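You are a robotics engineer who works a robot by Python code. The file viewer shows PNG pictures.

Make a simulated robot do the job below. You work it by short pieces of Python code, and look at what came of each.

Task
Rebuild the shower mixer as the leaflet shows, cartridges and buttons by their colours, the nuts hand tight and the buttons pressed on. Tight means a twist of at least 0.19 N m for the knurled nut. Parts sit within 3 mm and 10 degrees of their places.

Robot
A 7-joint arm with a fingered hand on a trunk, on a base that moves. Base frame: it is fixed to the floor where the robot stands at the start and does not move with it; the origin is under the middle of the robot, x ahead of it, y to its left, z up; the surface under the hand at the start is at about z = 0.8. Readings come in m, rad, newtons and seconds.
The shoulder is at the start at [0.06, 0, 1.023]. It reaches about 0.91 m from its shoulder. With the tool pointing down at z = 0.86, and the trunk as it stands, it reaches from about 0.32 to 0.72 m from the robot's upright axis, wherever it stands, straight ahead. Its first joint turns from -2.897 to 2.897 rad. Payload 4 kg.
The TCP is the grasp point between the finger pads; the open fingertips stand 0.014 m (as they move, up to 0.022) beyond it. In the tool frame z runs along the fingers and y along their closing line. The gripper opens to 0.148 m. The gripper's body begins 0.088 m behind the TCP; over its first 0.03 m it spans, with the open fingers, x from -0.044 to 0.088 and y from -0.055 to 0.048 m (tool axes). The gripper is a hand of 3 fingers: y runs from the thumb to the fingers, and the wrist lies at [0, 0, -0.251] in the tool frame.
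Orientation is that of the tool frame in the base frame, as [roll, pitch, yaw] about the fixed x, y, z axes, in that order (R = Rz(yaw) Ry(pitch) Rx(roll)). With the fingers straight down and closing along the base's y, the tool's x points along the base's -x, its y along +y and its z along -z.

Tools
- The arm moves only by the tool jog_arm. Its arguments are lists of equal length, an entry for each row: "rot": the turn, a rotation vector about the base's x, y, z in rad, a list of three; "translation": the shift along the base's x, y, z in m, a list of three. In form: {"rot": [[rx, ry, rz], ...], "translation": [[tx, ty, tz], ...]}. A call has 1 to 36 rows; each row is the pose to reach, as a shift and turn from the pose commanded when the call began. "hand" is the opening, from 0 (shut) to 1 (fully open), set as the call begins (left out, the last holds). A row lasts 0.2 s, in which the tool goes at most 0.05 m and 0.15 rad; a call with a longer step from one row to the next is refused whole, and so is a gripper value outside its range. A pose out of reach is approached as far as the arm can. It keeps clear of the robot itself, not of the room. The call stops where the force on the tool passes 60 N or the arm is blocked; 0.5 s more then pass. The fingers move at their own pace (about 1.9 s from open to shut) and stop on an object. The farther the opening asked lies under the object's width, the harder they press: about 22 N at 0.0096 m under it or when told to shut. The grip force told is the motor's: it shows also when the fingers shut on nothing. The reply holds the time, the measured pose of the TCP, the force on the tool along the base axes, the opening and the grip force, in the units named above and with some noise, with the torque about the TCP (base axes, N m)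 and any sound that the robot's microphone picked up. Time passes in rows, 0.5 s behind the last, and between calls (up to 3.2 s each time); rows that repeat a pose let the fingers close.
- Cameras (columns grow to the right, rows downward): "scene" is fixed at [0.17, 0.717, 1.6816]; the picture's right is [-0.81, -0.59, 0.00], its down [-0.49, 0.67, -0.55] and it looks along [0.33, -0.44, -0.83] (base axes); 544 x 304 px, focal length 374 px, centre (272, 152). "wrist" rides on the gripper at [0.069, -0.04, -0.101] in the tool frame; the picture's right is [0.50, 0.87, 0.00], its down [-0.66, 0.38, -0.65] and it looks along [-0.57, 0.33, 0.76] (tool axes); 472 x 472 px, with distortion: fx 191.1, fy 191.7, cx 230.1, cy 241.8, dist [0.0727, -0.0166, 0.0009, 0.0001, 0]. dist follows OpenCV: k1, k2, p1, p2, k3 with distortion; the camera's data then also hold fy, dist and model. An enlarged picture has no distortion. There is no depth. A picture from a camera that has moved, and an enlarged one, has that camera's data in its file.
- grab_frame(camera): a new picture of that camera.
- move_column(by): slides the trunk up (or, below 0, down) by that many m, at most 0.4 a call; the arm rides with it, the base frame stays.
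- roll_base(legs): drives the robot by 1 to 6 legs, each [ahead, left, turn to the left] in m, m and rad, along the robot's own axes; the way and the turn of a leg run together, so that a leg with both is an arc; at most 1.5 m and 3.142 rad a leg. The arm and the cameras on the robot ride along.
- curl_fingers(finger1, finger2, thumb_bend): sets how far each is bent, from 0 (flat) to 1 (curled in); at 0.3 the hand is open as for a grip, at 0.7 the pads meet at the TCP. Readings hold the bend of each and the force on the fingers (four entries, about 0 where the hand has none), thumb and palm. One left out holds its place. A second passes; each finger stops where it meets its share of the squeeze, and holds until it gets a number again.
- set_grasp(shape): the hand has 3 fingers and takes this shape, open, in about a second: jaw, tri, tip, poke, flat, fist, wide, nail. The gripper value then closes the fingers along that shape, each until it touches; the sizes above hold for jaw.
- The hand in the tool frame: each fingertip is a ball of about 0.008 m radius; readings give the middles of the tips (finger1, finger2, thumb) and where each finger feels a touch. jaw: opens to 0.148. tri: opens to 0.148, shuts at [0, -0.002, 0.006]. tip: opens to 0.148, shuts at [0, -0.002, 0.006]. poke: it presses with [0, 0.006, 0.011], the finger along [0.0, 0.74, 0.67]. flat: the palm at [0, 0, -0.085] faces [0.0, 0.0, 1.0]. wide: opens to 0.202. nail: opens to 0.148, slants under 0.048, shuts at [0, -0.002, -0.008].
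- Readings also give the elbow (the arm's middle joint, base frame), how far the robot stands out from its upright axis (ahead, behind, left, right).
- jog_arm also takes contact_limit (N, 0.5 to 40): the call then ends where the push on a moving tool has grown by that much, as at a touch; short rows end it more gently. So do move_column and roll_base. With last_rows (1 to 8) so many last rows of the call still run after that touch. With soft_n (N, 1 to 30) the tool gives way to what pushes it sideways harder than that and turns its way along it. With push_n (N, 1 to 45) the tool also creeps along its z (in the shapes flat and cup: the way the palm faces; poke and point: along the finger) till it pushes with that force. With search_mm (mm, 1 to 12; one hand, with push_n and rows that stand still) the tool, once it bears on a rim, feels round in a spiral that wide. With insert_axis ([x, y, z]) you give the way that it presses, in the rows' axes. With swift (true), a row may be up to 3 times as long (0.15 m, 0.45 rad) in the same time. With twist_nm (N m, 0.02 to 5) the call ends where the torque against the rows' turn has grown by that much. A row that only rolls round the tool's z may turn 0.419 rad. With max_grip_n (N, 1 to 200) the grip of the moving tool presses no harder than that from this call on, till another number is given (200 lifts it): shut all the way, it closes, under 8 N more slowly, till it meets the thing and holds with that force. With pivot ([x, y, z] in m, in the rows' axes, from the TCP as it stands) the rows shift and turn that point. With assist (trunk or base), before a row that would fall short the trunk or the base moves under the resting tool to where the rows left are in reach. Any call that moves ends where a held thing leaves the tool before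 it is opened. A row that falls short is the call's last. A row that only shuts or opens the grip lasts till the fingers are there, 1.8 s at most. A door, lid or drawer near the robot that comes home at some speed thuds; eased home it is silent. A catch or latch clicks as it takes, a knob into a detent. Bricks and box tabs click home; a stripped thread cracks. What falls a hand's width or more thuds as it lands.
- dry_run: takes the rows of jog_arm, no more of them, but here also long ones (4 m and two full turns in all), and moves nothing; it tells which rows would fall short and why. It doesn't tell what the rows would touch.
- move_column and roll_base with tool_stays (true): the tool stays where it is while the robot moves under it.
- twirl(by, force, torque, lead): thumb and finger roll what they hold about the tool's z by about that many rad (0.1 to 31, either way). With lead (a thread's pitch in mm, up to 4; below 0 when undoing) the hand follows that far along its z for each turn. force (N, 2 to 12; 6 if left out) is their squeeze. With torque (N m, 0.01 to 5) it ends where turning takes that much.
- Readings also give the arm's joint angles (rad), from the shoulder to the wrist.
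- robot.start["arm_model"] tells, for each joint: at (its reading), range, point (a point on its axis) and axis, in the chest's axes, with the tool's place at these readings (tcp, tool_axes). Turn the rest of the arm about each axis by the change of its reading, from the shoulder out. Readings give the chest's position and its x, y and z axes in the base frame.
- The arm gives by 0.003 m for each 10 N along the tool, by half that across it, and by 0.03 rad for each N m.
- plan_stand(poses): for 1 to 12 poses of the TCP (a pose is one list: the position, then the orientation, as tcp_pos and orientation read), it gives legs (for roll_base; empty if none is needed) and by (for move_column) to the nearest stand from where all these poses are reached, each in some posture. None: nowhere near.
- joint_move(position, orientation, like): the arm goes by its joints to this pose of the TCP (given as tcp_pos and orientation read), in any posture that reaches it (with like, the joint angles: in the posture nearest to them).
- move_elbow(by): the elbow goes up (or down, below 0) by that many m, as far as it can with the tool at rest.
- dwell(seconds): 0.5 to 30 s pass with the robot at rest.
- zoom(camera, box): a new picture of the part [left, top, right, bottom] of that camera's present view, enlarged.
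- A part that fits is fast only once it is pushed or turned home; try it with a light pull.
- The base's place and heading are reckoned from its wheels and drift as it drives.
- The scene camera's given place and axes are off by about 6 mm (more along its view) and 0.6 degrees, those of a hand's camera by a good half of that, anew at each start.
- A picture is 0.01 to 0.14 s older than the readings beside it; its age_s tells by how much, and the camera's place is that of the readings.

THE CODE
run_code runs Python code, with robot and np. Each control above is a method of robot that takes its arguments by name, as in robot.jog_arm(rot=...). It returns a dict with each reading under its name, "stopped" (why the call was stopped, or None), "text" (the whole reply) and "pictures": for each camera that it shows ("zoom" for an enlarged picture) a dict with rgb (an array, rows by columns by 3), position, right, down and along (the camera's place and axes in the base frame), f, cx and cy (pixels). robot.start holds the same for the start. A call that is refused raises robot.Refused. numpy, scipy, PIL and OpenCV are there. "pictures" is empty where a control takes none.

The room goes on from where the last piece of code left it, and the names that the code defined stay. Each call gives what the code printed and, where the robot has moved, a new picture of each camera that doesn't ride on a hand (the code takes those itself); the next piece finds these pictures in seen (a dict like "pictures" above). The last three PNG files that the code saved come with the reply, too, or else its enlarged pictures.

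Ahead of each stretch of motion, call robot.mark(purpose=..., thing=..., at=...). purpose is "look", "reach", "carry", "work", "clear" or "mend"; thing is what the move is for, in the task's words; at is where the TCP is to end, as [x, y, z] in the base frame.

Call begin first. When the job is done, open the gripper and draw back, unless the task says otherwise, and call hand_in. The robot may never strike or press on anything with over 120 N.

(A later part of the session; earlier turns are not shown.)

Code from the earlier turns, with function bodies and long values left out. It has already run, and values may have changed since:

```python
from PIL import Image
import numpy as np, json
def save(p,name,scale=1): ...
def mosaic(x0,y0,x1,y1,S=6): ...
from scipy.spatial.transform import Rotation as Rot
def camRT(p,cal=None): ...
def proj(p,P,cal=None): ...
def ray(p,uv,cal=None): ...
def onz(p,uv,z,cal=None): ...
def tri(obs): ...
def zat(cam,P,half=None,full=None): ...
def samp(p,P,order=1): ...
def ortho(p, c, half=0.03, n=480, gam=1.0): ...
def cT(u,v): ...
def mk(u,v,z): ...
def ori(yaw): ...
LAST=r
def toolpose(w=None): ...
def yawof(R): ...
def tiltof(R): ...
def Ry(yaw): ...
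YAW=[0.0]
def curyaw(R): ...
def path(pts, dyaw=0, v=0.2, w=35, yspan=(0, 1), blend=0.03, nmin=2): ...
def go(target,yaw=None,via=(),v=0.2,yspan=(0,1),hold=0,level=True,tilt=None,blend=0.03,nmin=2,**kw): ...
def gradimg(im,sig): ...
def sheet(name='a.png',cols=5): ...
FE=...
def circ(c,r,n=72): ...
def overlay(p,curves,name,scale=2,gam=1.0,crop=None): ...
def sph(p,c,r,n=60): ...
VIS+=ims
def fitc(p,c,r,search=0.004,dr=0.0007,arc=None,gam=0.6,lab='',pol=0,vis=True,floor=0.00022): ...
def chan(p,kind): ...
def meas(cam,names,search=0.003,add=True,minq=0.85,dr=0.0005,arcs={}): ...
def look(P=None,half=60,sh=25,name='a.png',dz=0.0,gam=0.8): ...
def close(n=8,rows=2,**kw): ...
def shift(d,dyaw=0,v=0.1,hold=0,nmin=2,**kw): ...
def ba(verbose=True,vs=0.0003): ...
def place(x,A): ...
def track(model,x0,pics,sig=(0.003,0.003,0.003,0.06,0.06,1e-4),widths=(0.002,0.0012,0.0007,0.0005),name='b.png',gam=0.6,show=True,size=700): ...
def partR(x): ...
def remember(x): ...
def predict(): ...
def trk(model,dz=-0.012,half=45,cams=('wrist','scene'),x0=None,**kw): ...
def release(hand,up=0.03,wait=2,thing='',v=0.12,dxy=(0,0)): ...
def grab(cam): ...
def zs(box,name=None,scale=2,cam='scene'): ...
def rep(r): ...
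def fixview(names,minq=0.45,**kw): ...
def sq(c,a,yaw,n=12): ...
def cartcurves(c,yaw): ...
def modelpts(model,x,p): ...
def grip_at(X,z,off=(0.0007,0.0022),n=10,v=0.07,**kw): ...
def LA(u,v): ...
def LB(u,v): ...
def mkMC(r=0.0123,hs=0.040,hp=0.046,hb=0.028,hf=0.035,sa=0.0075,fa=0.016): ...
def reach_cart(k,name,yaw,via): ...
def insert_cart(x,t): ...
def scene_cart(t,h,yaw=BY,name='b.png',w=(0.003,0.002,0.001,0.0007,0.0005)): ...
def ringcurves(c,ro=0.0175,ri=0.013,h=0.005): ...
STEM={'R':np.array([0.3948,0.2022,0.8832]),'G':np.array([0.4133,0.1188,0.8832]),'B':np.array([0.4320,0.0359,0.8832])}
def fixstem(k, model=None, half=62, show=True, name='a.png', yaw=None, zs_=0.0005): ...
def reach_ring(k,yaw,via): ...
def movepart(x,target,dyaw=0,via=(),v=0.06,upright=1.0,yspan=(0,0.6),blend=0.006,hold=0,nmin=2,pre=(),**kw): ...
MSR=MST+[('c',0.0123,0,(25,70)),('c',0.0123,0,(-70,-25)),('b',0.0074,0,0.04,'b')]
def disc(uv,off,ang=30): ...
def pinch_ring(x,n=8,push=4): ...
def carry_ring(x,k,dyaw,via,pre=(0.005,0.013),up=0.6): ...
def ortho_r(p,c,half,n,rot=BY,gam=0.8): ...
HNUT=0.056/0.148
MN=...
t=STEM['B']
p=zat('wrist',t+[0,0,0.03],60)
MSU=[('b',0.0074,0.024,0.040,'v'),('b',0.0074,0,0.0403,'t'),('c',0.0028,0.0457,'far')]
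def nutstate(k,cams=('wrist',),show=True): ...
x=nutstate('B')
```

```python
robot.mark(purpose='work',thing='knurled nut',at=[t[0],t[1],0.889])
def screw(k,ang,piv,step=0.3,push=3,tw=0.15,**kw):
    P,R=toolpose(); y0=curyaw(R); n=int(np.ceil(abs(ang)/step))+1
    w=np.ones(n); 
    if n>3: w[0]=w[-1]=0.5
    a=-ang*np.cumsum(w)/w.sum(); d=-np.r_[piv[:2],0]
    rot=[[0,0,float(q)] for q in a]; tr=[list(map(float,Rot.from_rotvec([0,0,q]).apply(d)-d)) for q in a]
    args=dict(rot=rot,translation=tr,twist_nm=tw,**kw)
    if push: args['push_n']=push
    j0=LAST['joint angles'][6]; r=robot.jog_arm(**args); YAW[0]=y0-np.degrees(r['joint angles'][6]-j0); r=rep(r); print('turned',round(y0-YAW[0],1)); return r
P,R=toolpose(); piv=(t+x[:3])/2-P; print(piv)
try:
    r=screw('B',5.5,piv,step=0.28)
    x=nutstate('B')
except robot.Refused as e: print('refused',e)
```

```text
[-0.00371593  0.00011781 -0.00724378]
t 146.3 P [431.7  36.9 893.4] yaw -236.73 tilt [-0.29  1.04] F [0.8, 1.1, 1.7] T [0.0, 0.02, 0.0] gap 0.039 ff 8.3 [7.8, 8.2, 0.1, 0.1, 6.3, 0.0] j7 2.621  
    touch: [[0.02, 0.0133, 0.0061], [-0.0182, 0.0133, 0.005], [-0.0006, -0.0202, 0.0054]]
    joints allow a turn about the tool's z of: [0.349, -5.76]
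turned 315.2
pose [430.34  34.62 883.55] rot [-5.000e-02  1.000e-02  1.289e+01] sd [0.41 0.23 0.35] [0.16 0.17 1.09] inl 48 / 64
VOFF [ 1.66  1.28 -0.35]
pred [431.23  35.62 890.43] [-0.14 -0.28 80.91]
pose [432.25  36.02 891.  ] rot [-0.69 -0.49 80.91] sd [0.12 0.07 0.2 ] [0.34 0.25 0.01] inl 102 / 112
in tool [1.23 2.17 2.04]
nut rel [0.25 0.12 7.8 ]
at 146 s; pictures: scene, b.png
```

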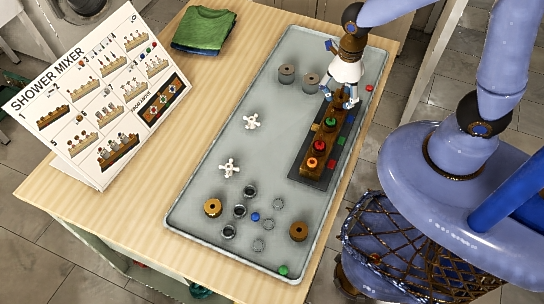

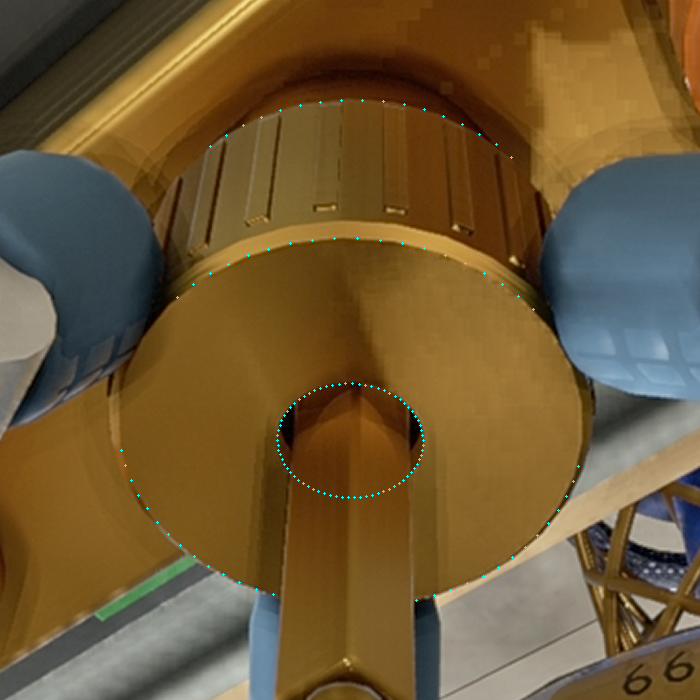

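```python
HOP=0.053/0.148
def rewind(k,x,j7=-2.9,dz=None):
    P,R=toolpose(); y0=curyaw(R); ang=LAST['joint angles'][6]-j7; ang=ang/0.985
    ax=(STEM[k][:2]+x[:2])/2; d=np.r_[ax-P[:2],(x[2]+0.0028-P[2]) if dz is None else dz]
    lev=Rot.from_matrix(Ry(y0)@R.T).as_rotvec()*0.6
    n=int(np.ceil(ang/0.39))+1; w=np.ones(n); w[0]=w[-1]=0.5; f=np.cumsum(w)/w.sum()
    rot=[[0,0,0]]*2+[[0,0,float(ang*q)] for q in f]
    tr=[list(map(float,d*[0.5,0.5,0])),list(map(float,d*[1,1,0]))]+[list(map(float,d*[1,1,q]+[0,0,0.003*min(1,4*q,4*(1-q))])) for q in f]
    r=robot.jog_arm(rot=rot,translation=tr,hand=HOP); YAW[0]=y0+np.degrees(ang); return rep(r)
r=rewind('B',x)
x0=x.copy(); x0[3:5]=0; remember(x0)
x=nutstate('B'); print(r['fingertips'])
xs=scene_cart(FE['R'][0],0.010,name='c.png')
```

```text
t 150.3 P [432.1  32.7 891.2] yaw 84.83 tilt [0.23 0.75] F [-0.4, -0.4, 0.4] T [-0.01, 0.02, -0.01] gap 0.0537 ff 0.0 [0.0, 0.1, 0.0, 0.0, 0.0, 0.0] j7 -2.899  
    joints allow a turn about the tool's z of: [5.934, -0.175]
pose [431.28  33.97 883.31] rot [-1.000e-02  2.000e-02  1.154e+01] sd [0.25 0.52 0.42] [0.17 0.16 0.87] inl 44 / 60
VOFF [ 0.72  1.93 -0.11]
pred [432.97  37.95 890.9 ] [ 0.   -0.   80.91]
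pose [433.43  37.34 891.19] rot [-0.23  1.16 80.91] sd [0.13 0.25 0.35] [0.44 0.58 0.01] inl 36 / 61
in tool [-2.71 -0.35 -0.03]
nut rel [1.43 1.44 7.99]
[[0.0297, 0.0163, 0.0066], [-0.0289, 0.0169, 0.0058], [0.0, -0.0348, 0.0061]]
pose [395.18 202.42 882.71] rot [ 0.33  0.4  14.21] sd [0.18 0.36 0.56] [0.2  0.17 1.38] inl 102 / 138
above boss 9.53
at 150 s; pictures: scene, b.png, c.png
```

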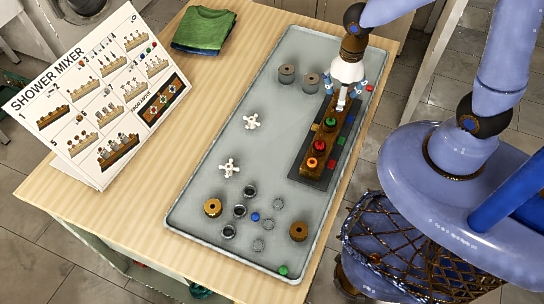

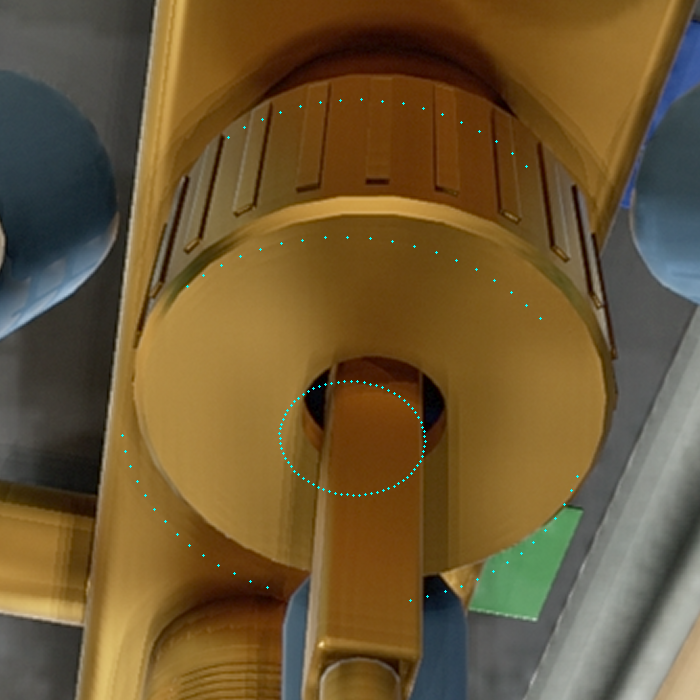

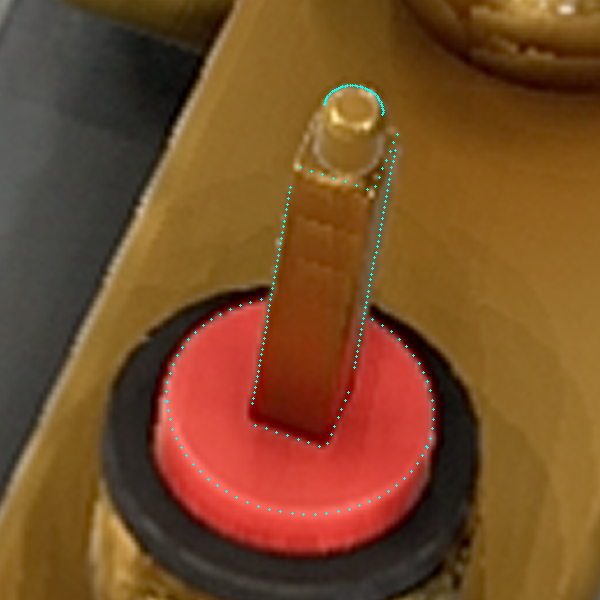

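```python
NZ={}
def nutstate(k,z=None,cams=('wrist',),show=True):
    fixstem(k,MSU,half=70,show=False,zs_=0.0008); z=NZ[k] if z is None else z
    x=trk(MN,dz=-0.008,half=62,cams=cams,x0=np.r_[STEM[k][:2],z,0,0,0],sig=(0.001,0.001,0.002,0.02,0.02,1e-4),widths=(0.002,0.0012,0.0007,0.0005),show=show); NZ[k]=x[2]; print('NUT rel',((x[:3]-STEM[k])*1000).round(2)); return x
x=nutstate('B',0.891,show=False)
r=close(8)
P,R=toolpose(); x=nutstate('B',show=False); P,R=toolpose(); piv=(t+x[:3])/2-P; print(piv)
r=screw('B',5.75,piv,step=0.33)
x=nutstate('B',NZ['B']-0.0015)
```

```text
pose [431.98  32.97 884.06] rot [ 0.02 -0.03 11.13] sd [0.27 0.6  0.49] [0.17 0.16 0.83] inl 48 / 62
VOFF [ 0.02  2.93 -0.86]
pred [432.   35.9 891. ] [0. 0. 0.]
pose [431.67  36.03 889.02] rot [-0.73 -0.35 -0.  ] sd [0.07 0.13 0.2 ] [0.24 0.33 0.01] inl 104 / 115
in tool [-0.29  0.5   1.35]
NUT rel [-0.33  0.13  5.82]
t 151.6 P [431.6  35.6 892.4] yaw 84.57 tilt [0.31 0.89] F [0.2, 1.5, 0.4] T [0.0, -0.04, 0.01] gap 0.0388 ff 7.2 [4.2, 6.1, 0.1, 0.0, 5.2, 0.0] j7 -2.894  
    mean force: [0.0, 0.29, 0.1]
    touch: [[0.0186, 0.0116, 0.0063], [-0.0191, 0.0107, 0.0054], [-0.0001, -0.0203, 0.0068]]
    joints allow a turn about the tool's z of: [5.934, -0.175]
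pose [431.77  34.53 883.81] rot [-1.000e-02  3.000e-02  1.097e+01] sd [0.29 0.65 0.54] [0.17 0.16 0.85] inl 52 / 68
VOFF [ 0.23  1.37 -0.61]
pred [432.    35.9  889.02] [0. 0. 0.]
pose [431.34  36.97 890.35] rot [-0.58 -0.4  -0.  ] sd [0.07 0.13 0.21] [0.24 0.34 0.01] inl 106 / 116
in tool [0.11 0.47 1.41]
NUT rel [-0.66  1.07  7.15]
[-0.00014778 -0.00057942 -0.00498814]
t 155.9 P [430.7  36.1 889.6] yaw -245.12 tilt [-0.06  1.13] F [0.0, 0.3, 0.2] T [0.0, 0.03, 0.04] gap 0.0402 ff 8.3 [6.4, 8.1, 0.1, 0.0, 7.8, 0.0] j7 2.742  
    touch: [[0.0184, 0.0109, 0.0051], [-0.0199, 0.0095, 0.0056], [0.0001, -0.0216, 0.005]]
    joints allow a turn about the tool's z of: [0.349, -5.934]
turned 329.7
pose [431.25  35.51 882.83] rot [-0.03  0.02 12.69] sd [0.44 0.34 0.41] [0.16 0.17 1.11] inl 57 / 70
VOFF [0.75 0.39 0.37]
pred [432.    35.9  888.85] [0. 0. 0.]
pose [431.59  36.43 889.55] rot [-0.55 -0.57  0.  ] sd [0.11 0.09 0.2 ] [0.32 0.27 0.01] inl 92 / 108
in tool [ 0.15 -0.14  0.4 ]
NUT rel [-0.41  0.53  6.35]
at 156 s; pictures: scene, b.png
```

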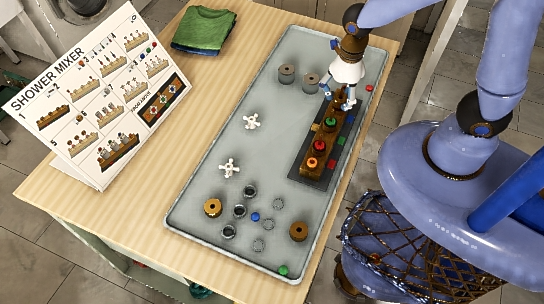

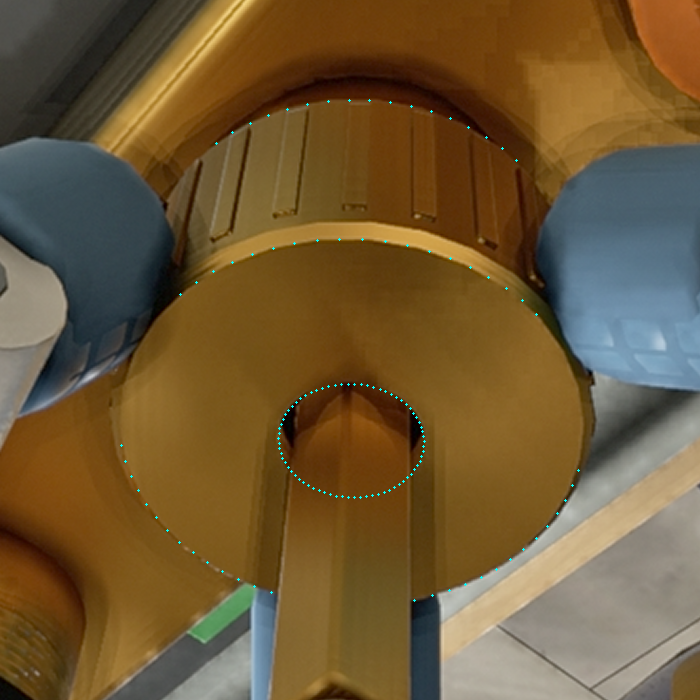

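```python
import io,contextlib
def quiet(f,*a,**k):
    b=io.StringIO()
    with contextlib.redirect_stdout(b): out=f(*a,**k)
    for l in b.getvalue().split('\n'):
        if l.startswith(('NUT','turned','t ','in tool')) or 'stopped' in l or 'sound' in l or 'click' in l or 'crack' in l: print(l)
    return out
def cycle(k,x,ang=5.75,step=0.33,tw=0.15,grip=8):
    P,R=toolpose()
    r=quiet(rewind,k,x,dz=x[2]+0.0038-P[2])
    if r['stopped']: return x,r
    r=quiet(close,grip); x=quiet(nutstate,k,show=False); P,R=toolpose(); piv=(STEM[k]+x[:3])/2-P
    r=quiet(screw,k,ang,piv,step=step,push=2,tw=tw)
    x=quiet(nutstate,k,NZ[k]-0.001); return x,r
x,r=cycle('B',x)
```

```text
t 160.8 P [432.3  33.3 892.3] yaw 83.37 tilt [0.24 0.73] F [-0.4, -0.1, -0.4] T [0.01, 0.0, 0.0] gap 0.0527 ff 0.1 [0.1, 0.0, 0.0, 0.0, 0.1, 0.0] j7 -2.88  
t 162.1 P [433.   34.6 893. ] yaw 83.06 tilt [0.31 0.8 ] F [1.2, -0.7, 0.5] T [0.01, 0.0, 0.03] gap 0.0397 ff 8.3 [5.7, 6.3, 0.0, 0.0, 7.0, 0.0] j7 -2.876  
in tool [-0.28  1.07  2.79]
NUT rel [-0.31  0.3   6.22]
t 166.3 P [432.2  34.8 891.1] yaw -246.44 tilt [0.01 0.81] F [2.5, 0.5, 2.1] T [0.04, 0.02, 0.06] gap 0.0386 ff 8.3 [6.5, 6.6, 0.0, 0.0, 8.0, 0.1] j7 2.766  
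turned 329.5
in tool [-0.37  0.89  2.31]
NUT rel [-0.15  0.22  5.35]
at 166 s; pictures: scene, b.png
```

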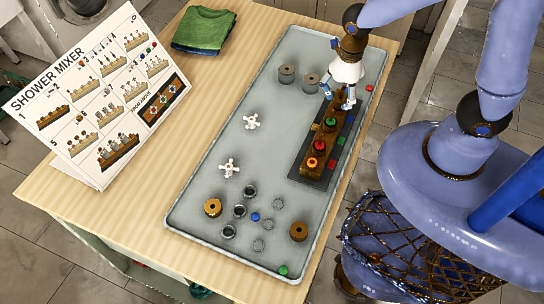

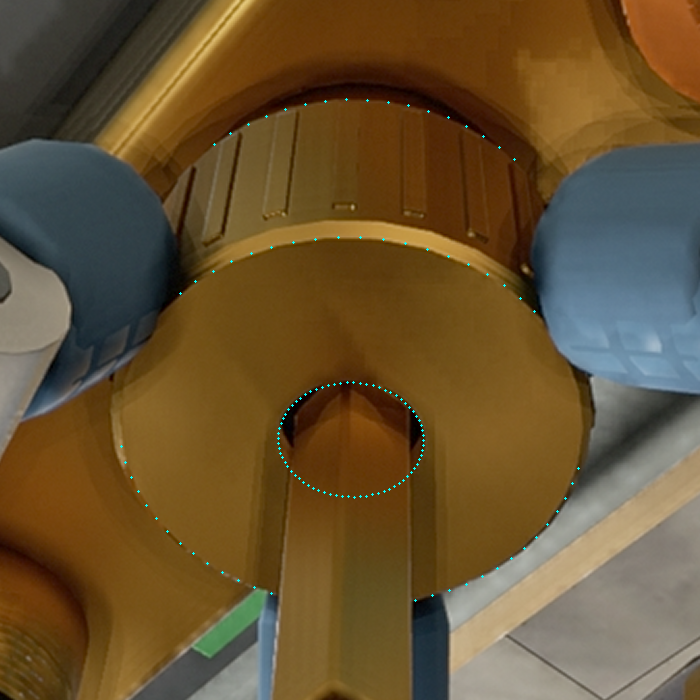

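```python
x,r=cycle('B',x,step=0.28)
```

```text
t 171.2 P [431.3  36.7 892.8] yaw 83.69 tilt [0.39 0.84] F [-0.3, -0.7, -0.1] T [-0.02, -0.01, -0.01] gap 0.0531 ff 0.1 [0.0, 0.0, 0.0, 0.0, 0.1, 0.0] j7 -2.892  
t 172.5 P [431.2  36.2 891.6] yaw 83.48 tilt [0.45 0.83] F [-0.3, -0.6, 0.2] T [0.01, 0.0, 0.02] gap 0.0405 ff 7.8 [5.8, 6.0, 0.0, 0.0, 6.4, 0.0] j7 -2.887  
in tool [ 0.74 -0.14  3.08]
NUT rel [-0.58  1.01  4.63]
t 176.6 P [431.2  32.9 890.8] yaw -165.49 tilt [-0.83  0.18] F [2.5, 1.6, -0.1] T [-0.01, -0.05, 0.08] gap 0.0402 ff 8.0 [6.2, 6.5, 0.0, 0.0, 6.7, 0.1] j7 1.391 STOP: stopped in row 18: the torque grew by the amount asked; the commanded pose is now the measured one
    stopped in row 18: the torque grew by the amount asked; the commanded pose is now the measured one
turned 249.0
in tool [ 0.78 -0.69  2.83]
NUT rel [-0.43  0.37  4.18]
at 177 s; pictures: scene, b.png
```

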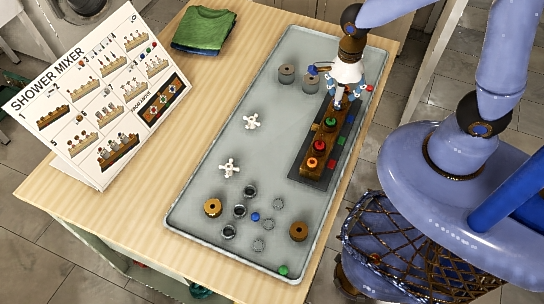

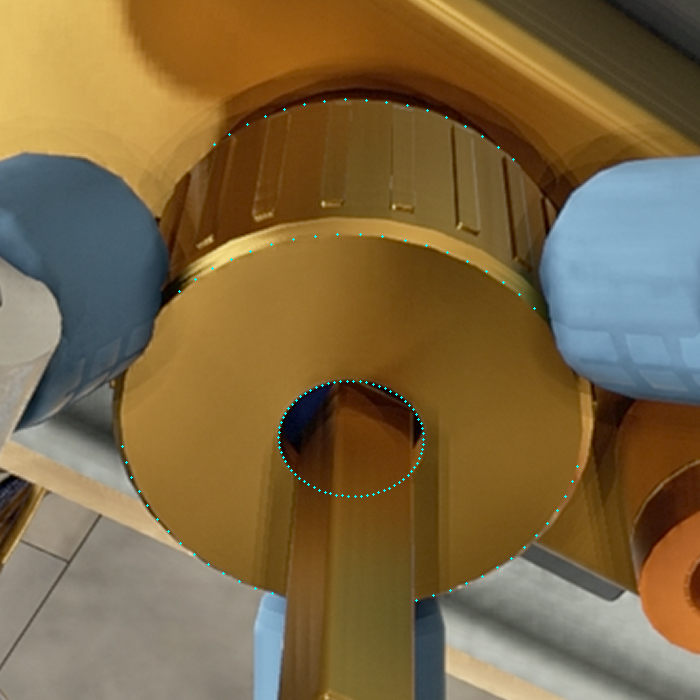

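```python
P,R=toolpose(); piv=(t+x[:3])/2-P
p0=zat('wrist',x[:3]-[0,0,0.008],62); y0=YAW[0]
r=screw('B',0.8,piv,step=0.05,push=0,tw=0.22,max_grip_n=12)
x=quiet(nutstate,'B',show=False)
p1=zat('wrist',x[:3]-[0,0,0.008],62)
for p in (p0,p1): VIS.append(Image.fromarray(ortho(p,x[:3]-[0,0,0.003],0.035,700,0.7)))
sheet('a.png')
```

```text
t 178.1 P [430.7  33.6 890. ] yaw -172.68 tilt [-0.78  0.39] F [0.9, 0.9, 0.3] T [-0.03, -0.03, 0.33] gap 0.0409 ff 11.9 [11.6, 10.6, 0.0, 0.0, 12.1, 0.0] j7 1.51 STOP: stopped in row 4: the torque grew by the amount asked; the commanded pose is now the measured one
    touch: [[0.0204, 0.0098, 0.0045], [-0.0178, 0.0098, 0.005], [0.0018, -0.0224, 0.0051]]
    joints allow a turn about the tool's z of: [1.571, -4.712]
    stopped in row 4: the torque grew by the amount asked; the commanded pose is now the measured one
turned 7.2
in tool [ 1.83 -0.62  2.09]
NUT rel [-0.68  0.22  4.16]
at 178 s; pictures: scene, a.png
```

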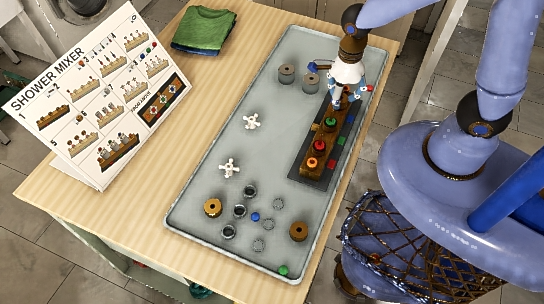

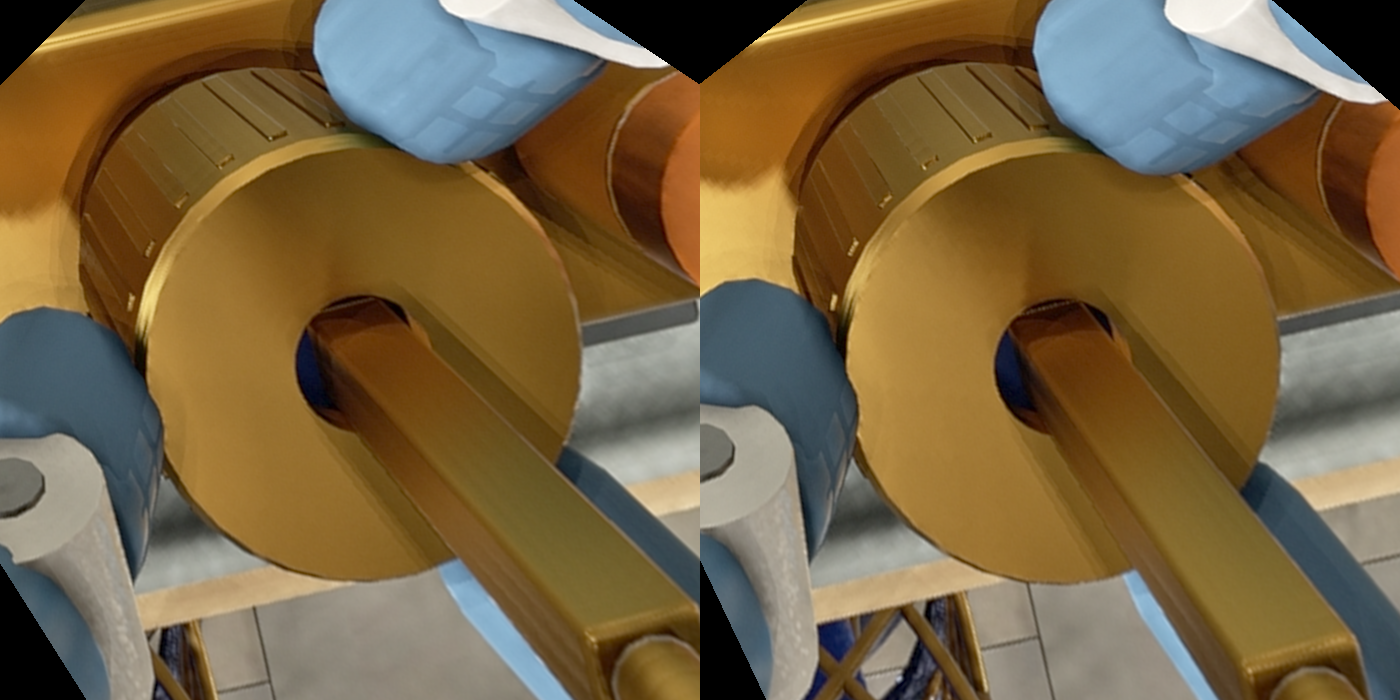

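```python
_path=path
YSTEP=[0.143]
def path(pts,dyaw=0,v=0.2,w=35,yspan=(0,1),blend=0.03,nmin=2):
    return _path(pts,dyaw*0.143/YSTEP[0],v,yspan=yspan,blend=blend,nmin=nmin)
def gofast(*a,**k):
    YSTEP[0]=0.3
    try: return go(*a,**k)
    except robot.Refused as e:
        print('refused',e); YSTEP[0]=0.143; return go(*a,**k)
    finally: YSTEP[0]=0.143
r=release(HNUT,0.066,thing='knurled nut',v=0.15)
c=FE['nutB'][0]; robot.mark(purpose='reach',thing='knurled nut',at=[c[0],c[1],0.831])
r=gofast([c[0],c[1],0.865],yaw=42.6,via=[[0.52,0.17,0.962],[c[0],c[1],0.90]],hold=1,v=0.18,blend=0.05,yspan=(0.03,0.85),max_grip_n=8)
x=trk(MN,dz=-0.008,half=45,x0=np.r_[c[:2],0.8278,0,0,0],cams=('wrist',),sig=(0.002,0.002,0.001,0.002,0.002,1e-4),widths=(0.003,0.002,0.0012,0.0007,0.0005))
save(zat('scene',STEM['B'],25),'c.png',2)
```

```text
t 180.4 P [429.2  32.2 955.6] yaw -173.31 tilt [-0.65  0.37] F [0.3, 0.5, 0.3] T [0.03, 0.0, 0.0] gap 0.0565 ff 0.0 [0.1, 0.1, 0.0, 0.0, 0.1, 0.0] j7 1.539  
    joints allow a turn about the tool's z of: [1.396, -4.538]
refused row 3 steps farther than a row can; nothing moved
Traceback (most recent call last):
  File "code93", line 14, in <module>
    r=gofast([c[0],c[1],0.865],yaw=42.6,via=[[0.52,0.17,0.962],[c[0],c[1],0.90]],hold=1,v=0.18,blend=0.05,yspan=(0.03,0.85),max_grip_n=8)
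  File "code93", line 10, in gofast
    print('refused',e); YSTEP[0]=0.143; return go(*a,**k)
                                               ~~^^^^^^^^
  File "code11", line 58, in go
    r=robot.jog_arm(rot=rot,translation=tr,**kw); YAW[0]=yaw if not r['stopped'] else (yaw+y0)/2
Refused: rot must be a list of 1 to 36 entries
at 180 s; pictures: scene
```

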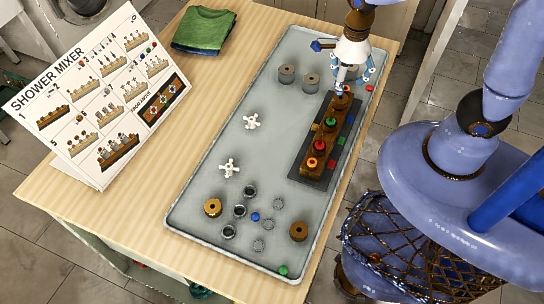

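```python
r=go([c[0],c[1],0.865],yaw=-70,via=[[0.52,0.17,0.962],[c[0],c[1],0.90]],hold=1,v=0.18,blend=0.05,yspan=(0.0,0.95),max_grip_n=8)
x=trk(MN,dz=-0.008,half=45,x0=np.r_[c[:2],0.8278,0,0,0],cams=('wrist',),sig=(0.002,0.002,0.001,0.002,0.002,1e-4),widths=(0.003,0.002,0.0012,0.0007,0.0005))
save(zat('scene',STEM['B'],25),'c.png',2)
```

```text
t 184.6 P [527.6 483.9 866.6] yaw -69.63 tilt [ 0.13 -0.2 ] F [-0.5, 0.9, 0.1] T [-0.03, 0.0, -0.01] gap 0.0565 ff 0.0 [0.0, 0.1, 0.0, 0.1, 0.0, 0.1] j7 0.581  
    joints allow a turn about the tool's z of: [2.618, -3.665]
pred [525.2  483.15 827.8 ] [0. 0. 0.]
pose [526.24 480.62 828.67] rot [ 0.04  0.03 -0.  ] sd [0.1  0.1  0.26] [0.11 0.11 0.01] inl 123 / 131
in tool [-2.42 -2.5  37.96]
at 185 s; pictures: scene, b.png, c.png
```

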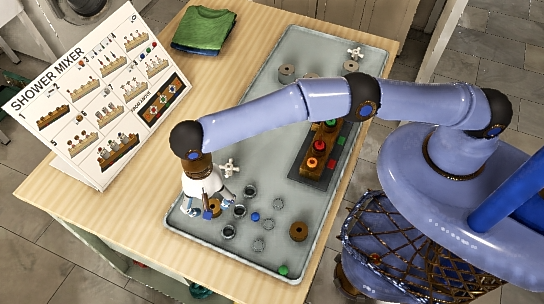

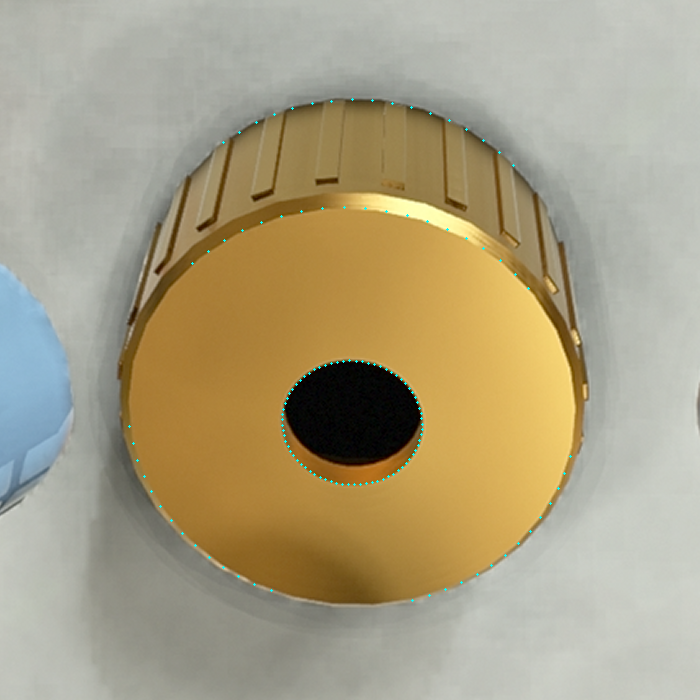

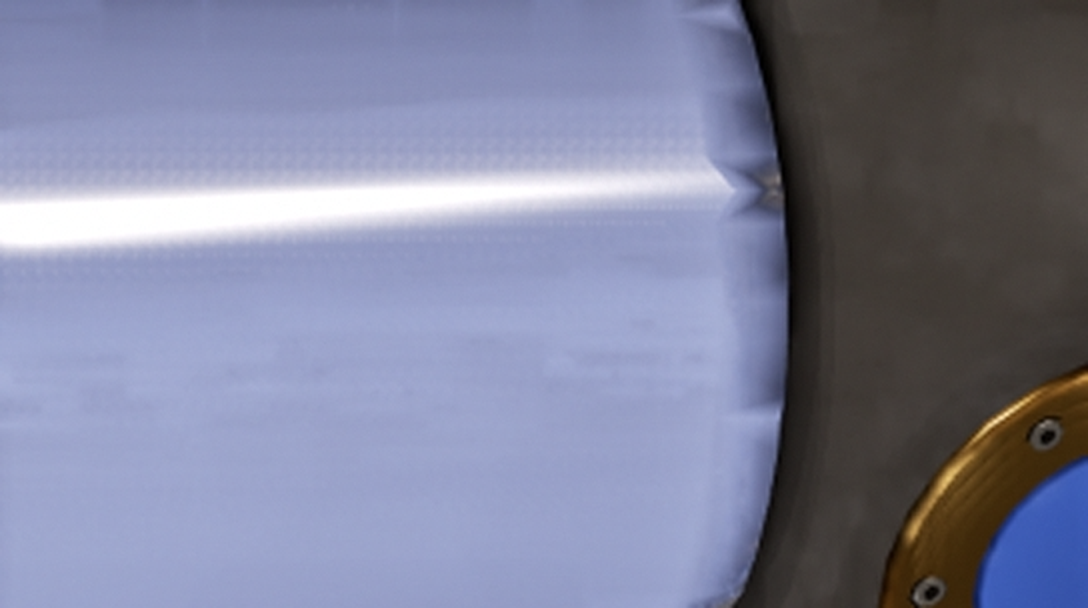

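```python
def pick_nut(x):
    r=grip_at(x,x[2]+0.0022,off=(0.0003,0.0008),n=8)
    return trk(MN,dz=-0.006,half=60,x0=x,cams=('wrist',),sig=(0.002,0.002,0.001,0.01,0.01,1e-4),widths=(0.003,0.002,0.0012,0.0007,0.0005),show=False)
x=pick_nut(x)
t=STEM['G']; robot.mark(purpose='carry',thing='knurled nut',at=[t[0],t[1],0.897])
r=movepart(x,np.r_[t[:2],0.9375],dyaw=31-YAW[0],via=[x[:3]+[0,0,0.05],[0.485,0.31,0.964],np.r_[t[:2],0.966]],v=0.18,blend=0.02,yspan=(0.05,0.9),hold=1,upright=0.5)
fixstem('R',MSR,half=45,name='c.png')
x=trk(MN,dz=-0.008,half=62,sig=(0.002,0.002,0.002,0.03,0.03,1e-4),widths=(0.002,0.0012,0.0007,0.0005)); print((x[:3]-t)*1000)
p=zat('wrist',t+[0,0,0.03],60); overlay(p,[circ(t+[0,0,0.0457],0.0028,30),circ(t,0.0123),circ(x[:3],0.00665)],'a.png')
```

```text
t 185.6 P [525.2 481.3 829.7] yaw -69.75 tilt [ 0.12 -0.14] F [-0.3, -0.3, 0.4] T [-0.01, -0.02, 0.02] gap 0.0565 ff 0.1 [0.1, 0.0, 0.1, 0.1, 0.0, 0.1] j7 0.592  
    joints allow a turn about the tool's z of: [2.618, -3.84]
t 187.1 P [525.2 481.4 829.3] yaw -69.75 tilt [ 0.13 -0.12] F [-0.3, -0.7, 0.7] T [-0.03, -0.01, 0.01] gap 0.0416 ff 8.1 [6.5, 6.6, 0.0, 0.0, 6.8, 0.0] j7 0.592  
    mean force: [0.01, -0.23, 0.22]
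    touch: [[0.0198, 0.0097, 0.0053], [-0.019, 0.0116, 0.0053], [-0.0014, -0.0209, 0.0045]]
    joints allow a turn about the tool's z of: [2.618, -3.84]
[[0.0236, 0.013, 0.0046], [-0.0234, 0.0149, 0.0062], [0.0, -0.0268, 0.0052]]
pred [526.24 480.62 828.67] [ 0.04  0.03 -0.  ]
pose [525.95 481.62 828.2 ] rot [ 0.38  0.44 -0.  ] sd [0.1  0.09 0.19] [0.29 0.25 0.01] inl 116 / 128
in tool [-0.05  0.74  1.15]
t 191.4 P [412.4 116.9 939.3] yaw 30.92 tilt [0.03 0.09] F [0.7, 0.1, -2.0] T [0.03, 0.02, -0.02] gap 0.0401 ff 7.9 [6.3, 6.4, 0.0, 0.0, 6.5, 0.0] j7 -1.707  
    touch: [[0.0187, 0.0098, 0.0049], [-0.0189, 0.0132, 0.0055], [-0.0004, -0.0216, 0.0061]]
    joints allow a turn about the tool's z of: [4.712, -1.222]
pose [394.17 201.35 882.99] rot [ 0.05  0.04 13.16] sd [0.07 0.4  0.34] [0.13 0.09 0.71] inl 122 / 142
VOFF [0.63 0.85 0.21]
pred [412.74 118.39 938.39] [ -0.57   0.36 100.67]
pose [413.53 118.73 936.85] rot [  0.85   0.48 100.67] sd [0.05 0.04 0.06] [0.25 0.34 0.01] inl 188 / 225
in tool [-0.9   0.62  2.68]
[ 0.23132788 -0.0721971  53.6547711 ]
at 191 s; pictures: scene, c.png, b.png, a.png
```

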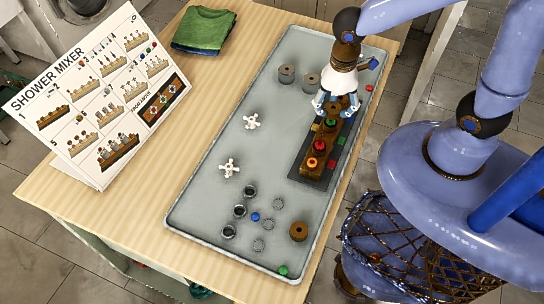

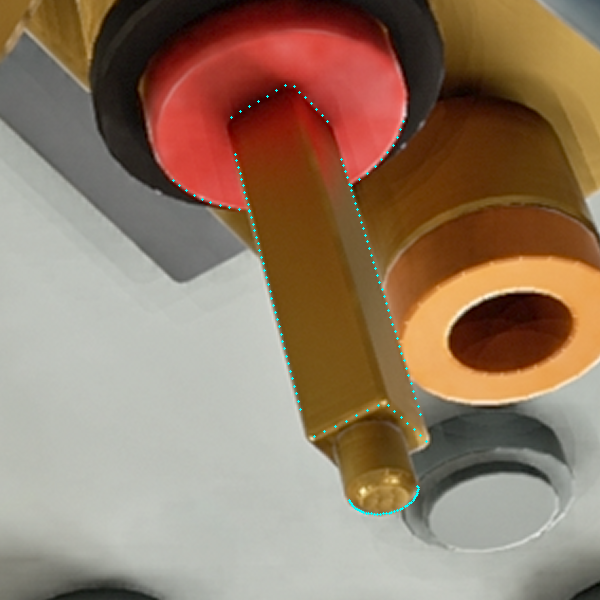

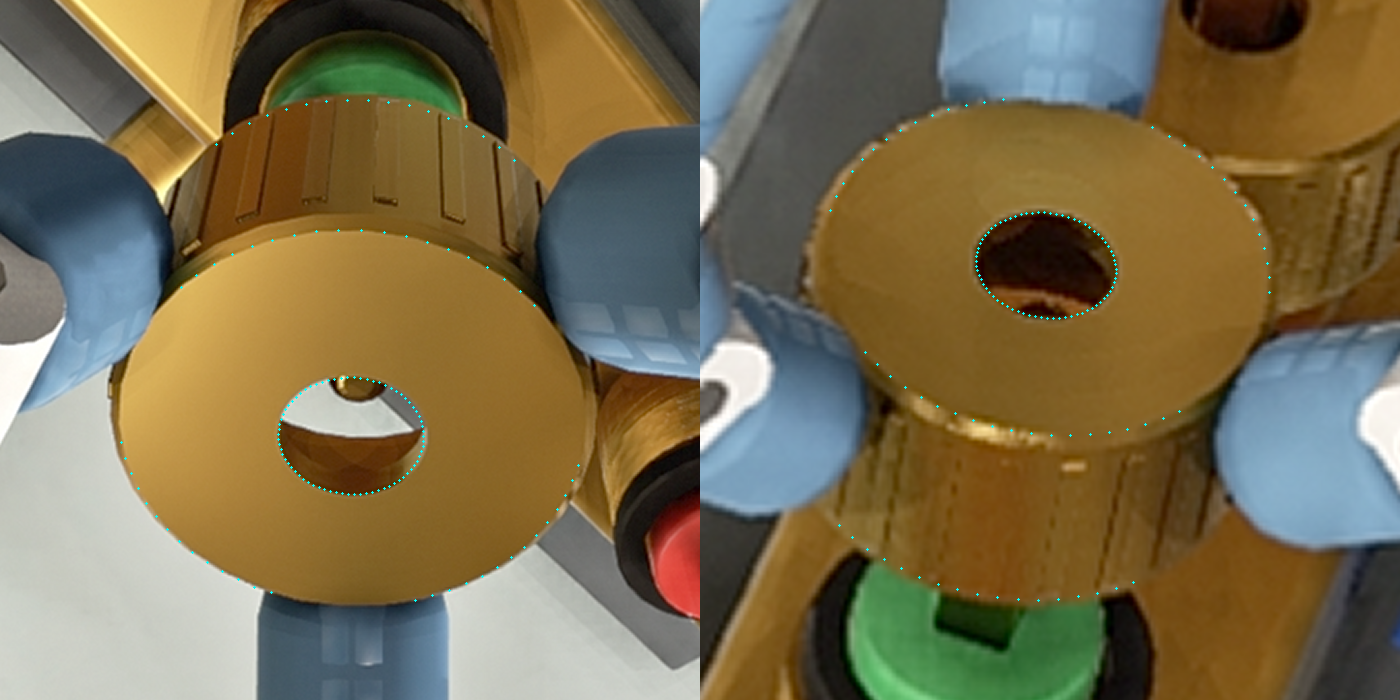

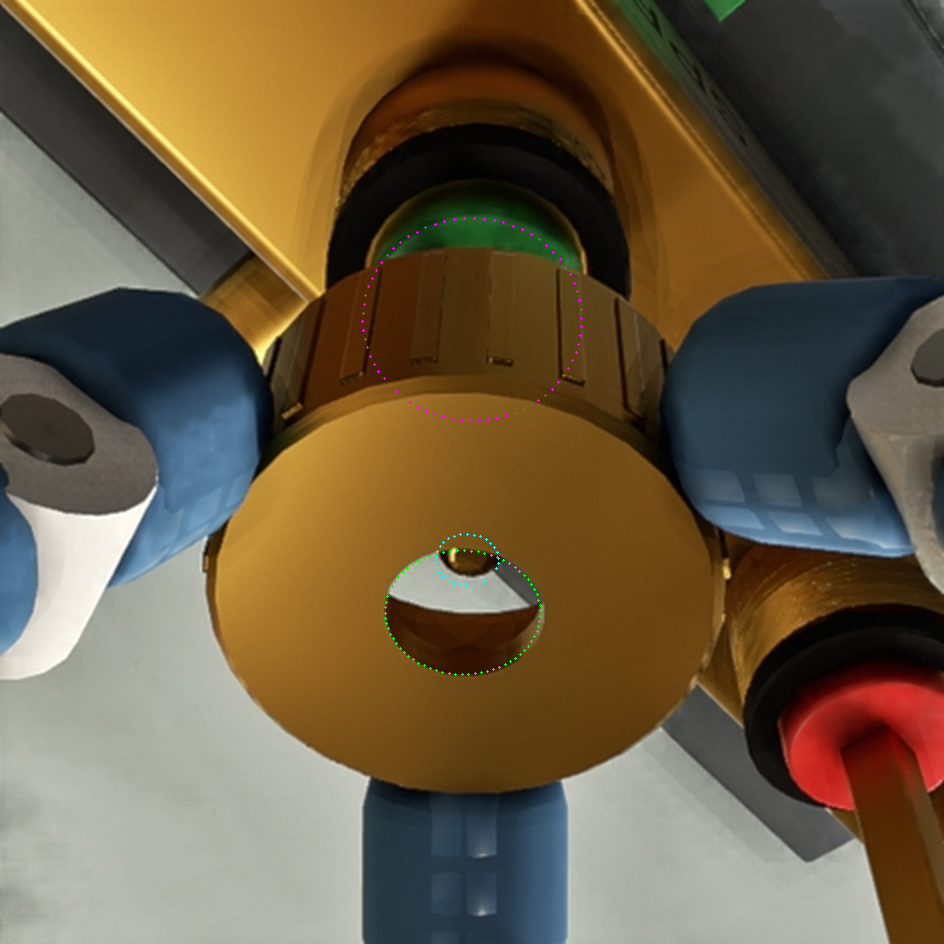

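```python
def nut_down(k,x,off=(0,0)):
    t=STEM[k]; dy=np.degrees(LAST['joint angles'][6]+2.86); o=np.array(off)
    r=movepart(x,np.r_[t[:2]+o,0.9035],dyaw=dy,via=[np.r_[t[:2]+o,0.934]],v=0.025,contact_limit=3,upright=0.5,blend=0.001,yspan=(0.35,1.0))
    if r['stopped']: return None
    return nutstate(k,0.9035)
x=nut_down('G',x,(-0.0003,-0.0005))
```

```text
t 194.9 P [412.9 117.5 906.1] yaw 96.81 tilt [0.38 0.05] F [0.0, -0.4, -1.7] T [-0.02, 0.0, 0.02] gap 0.0397 ff 8.1 [5.8, 6.4, 0.0, 0.0, 6.7, 0.0] j7 -2.78  
    touch: [[0.02, 0.0101, 0.0058], [-0.0194, 0.0121, 0.0065], [-0.0006, -0.0207, 0.0058]]
    joints allow a turn about the tool's z of: [5.76, -1.222]
pose [411.87 117.49 883.24] rot [-0.02  0.03 12.52] sd [0.33 0.45 0.52] [0.16 0.16 0.97] inl 65 / 71
VOFF [ 1.43  1.31 -0.04]
pred [413.3 118.8 903.5] [0. 0. 0.]
pose [413.73 118.5  904.48] rot [-0.52 -0.29 -0.  ] sd [0.09 0.12 0.22] [0.29 0.32 0.01] inl 98 / 111
in tool [0.2  0.67 1.62]
NUT rel [ 0.43 -0.3  21.28]
at 195 s; pictures: scene, b.png
```

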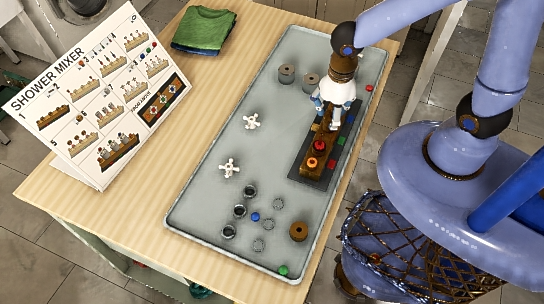

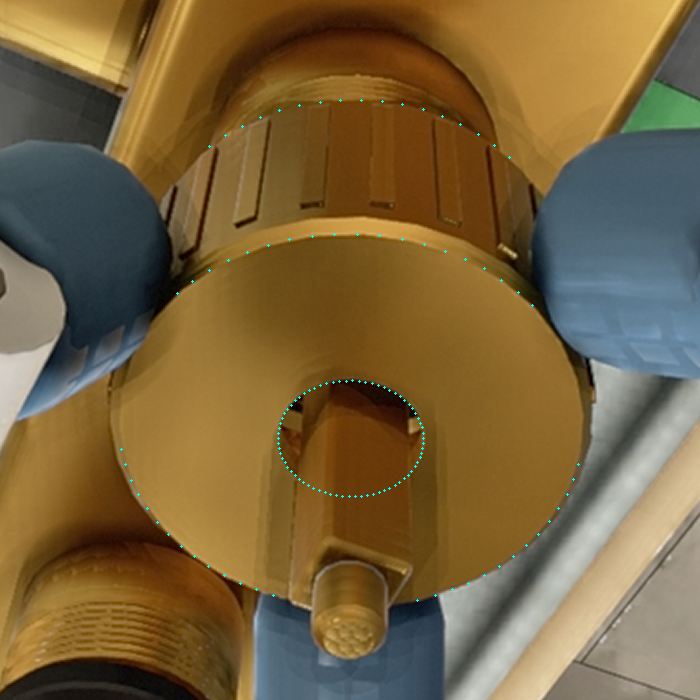

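```python
r=movepart(x,np.r_[t[:2]-[0.0003,0.0001],0.888],via=[np.r_[t[:2]-[0.0003,0.0001],0.9025]],v=0.02,contact_limit=3,upright=0,blend=0.001)
x=nutstate('G',x[2]-0.0115)
```

```text
t 196.2 P [411.1 119.8 898.4] yaw 97.23 tilt [0.37 0.06] F [-0.5, -0.9, -1.4] T [0.01, -0.01, 0.02] gap 0.04 ff 7.7 [6.1, 6.7, 0.1, 0.0, 7.3, 0.0] j7 -2.768 STOP: stopped in row 4: the force on the tool changed by as much as was asked; the commanded pose now lies on the row's line, as far along as the tool got
    touch: [[0.0201, 0.0099, 0.0054], [-0.0198, 0.0114, 0.0047], [-0.0005, -0.021, 0.0057]]
    joints allow a turn about the tool's z of: [5.934, -1.222]
    stopped in row 4: the force on the tool changed by as much as was asked; the commanded pose now lies on the row's line, as far along as the tool got
pose [410.92 119.94 883.76] rot [ 0.04 -0.07 12.3 ] sd [0.34 0.48 0.5 ] [0.16 0.16 0.95] inl 53 / 63
VOFF [ 2.38 -1.14 -0.56]
pred [413.3  118.8  892.98] [0. 0. 0.]
pose [413.08 118.14 896.26] rot [ 1.2   0.79 -0.  ] sd [0.1  0.13 0.23] [0.35 0.36 0.01] inl 56 / 80
in tool [0.49 0.44 1.62]
NUT rel [-0.22 -0.66 13.06]
at 196 s; pictures: scene, b.png
```

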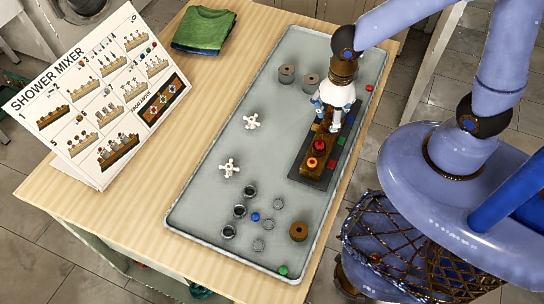

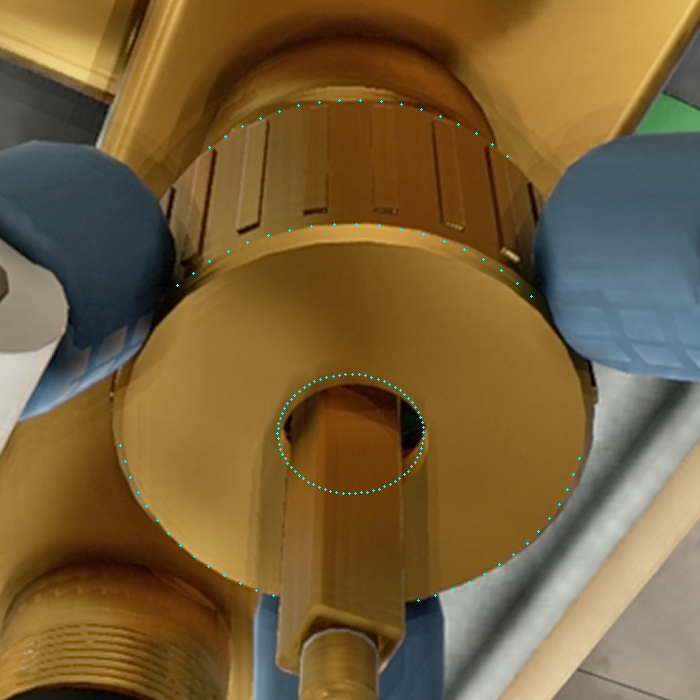

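```python
x=nutstate('G',0.8972)
```

```text
pose [410.9 120.  883.7] rot [ 0.05 -0.09 12.42] sd [0.35 0.49 0.51] [0.16 0.16 0.96] inl 52 / 63
VOFF [ 2.4 -1.2 -0.5]
pred [413.3 118.8 897.2] [0. 0. 0.]
pose [412.43 118.44 896.6 ] rot [-0.82 -1.66 -0.  ] sd [0.1  0.12 0.22] [0.28 0.32 0.01] inl 92 / 108
in tool [0.04 1.06 1.34]
NUT rel [-0.87 -0.36 13.4 ]
at 196 s; pictures: b.png
```

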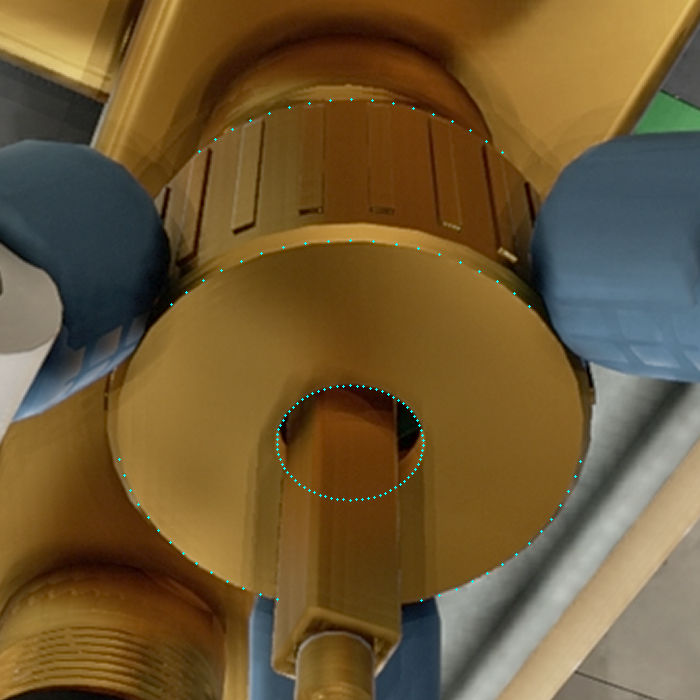

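```python
r=movepart(x,np.r_[t[:2]+[0.0002,0],0.889],via=[np.r_[t[:2]+[0.0002,0],x[2]]],v=0.012,contact_limit=3,upright=0.4,blend=0.0005,yspan=(0.2,0.6))
x=nutstate('G',predict()[2]+0.0005)
```

```text
t 197.8 P [413.7 118.4 894. ] yaw 97.16 tilt [0.14 0.46] F [0.1, -0.9, -0.4] T [-0.01, 0.01, -0.02] gap 0.04 ff 8.0 [6.6, 6.9, 0.1, 0.0, 7.1, 0.0] j7 -2.77 STOP: stopped in row 4: the force on the tool changed by as much as was asked; the commanded pose now lies on the row's line, as far along as the tool got
    touch: [[0.0203, 0.0103, 0.0046], [-0.0187, 0.011, 0.0046], [-0.0001, -0.0212, 0.0063]]
    joints allow a turn about the tool's z of: [5.934, -1.222]
    stopped in row 4: the force on the tool changed by as much as was asked; the commanded pose now lies on the row's line, as far along as the tool got
pose [412.92 118.33 883.52] rot [ 0.03 -0.05 11.99] sd [0.34 0.49 0.47] [0.17 0.16 1.  ] inl 49 / 69
VOFF [ 0.38  0.47 -0.32]
pred [413.3  118.8  893.15] [0. 0. 0.]
pose [413.33 118.57 892.66] rot [-0.58 -0.31  0.  ] sd [0.09 0.11 0.2 ] [0.26 0.31 0.01] inl 104 / 116
in tool [0.18 0.8  1.01]
NUT rel [ 0.03 -0.23  9.46]
at 198 s; pictures: scene, b.png
```

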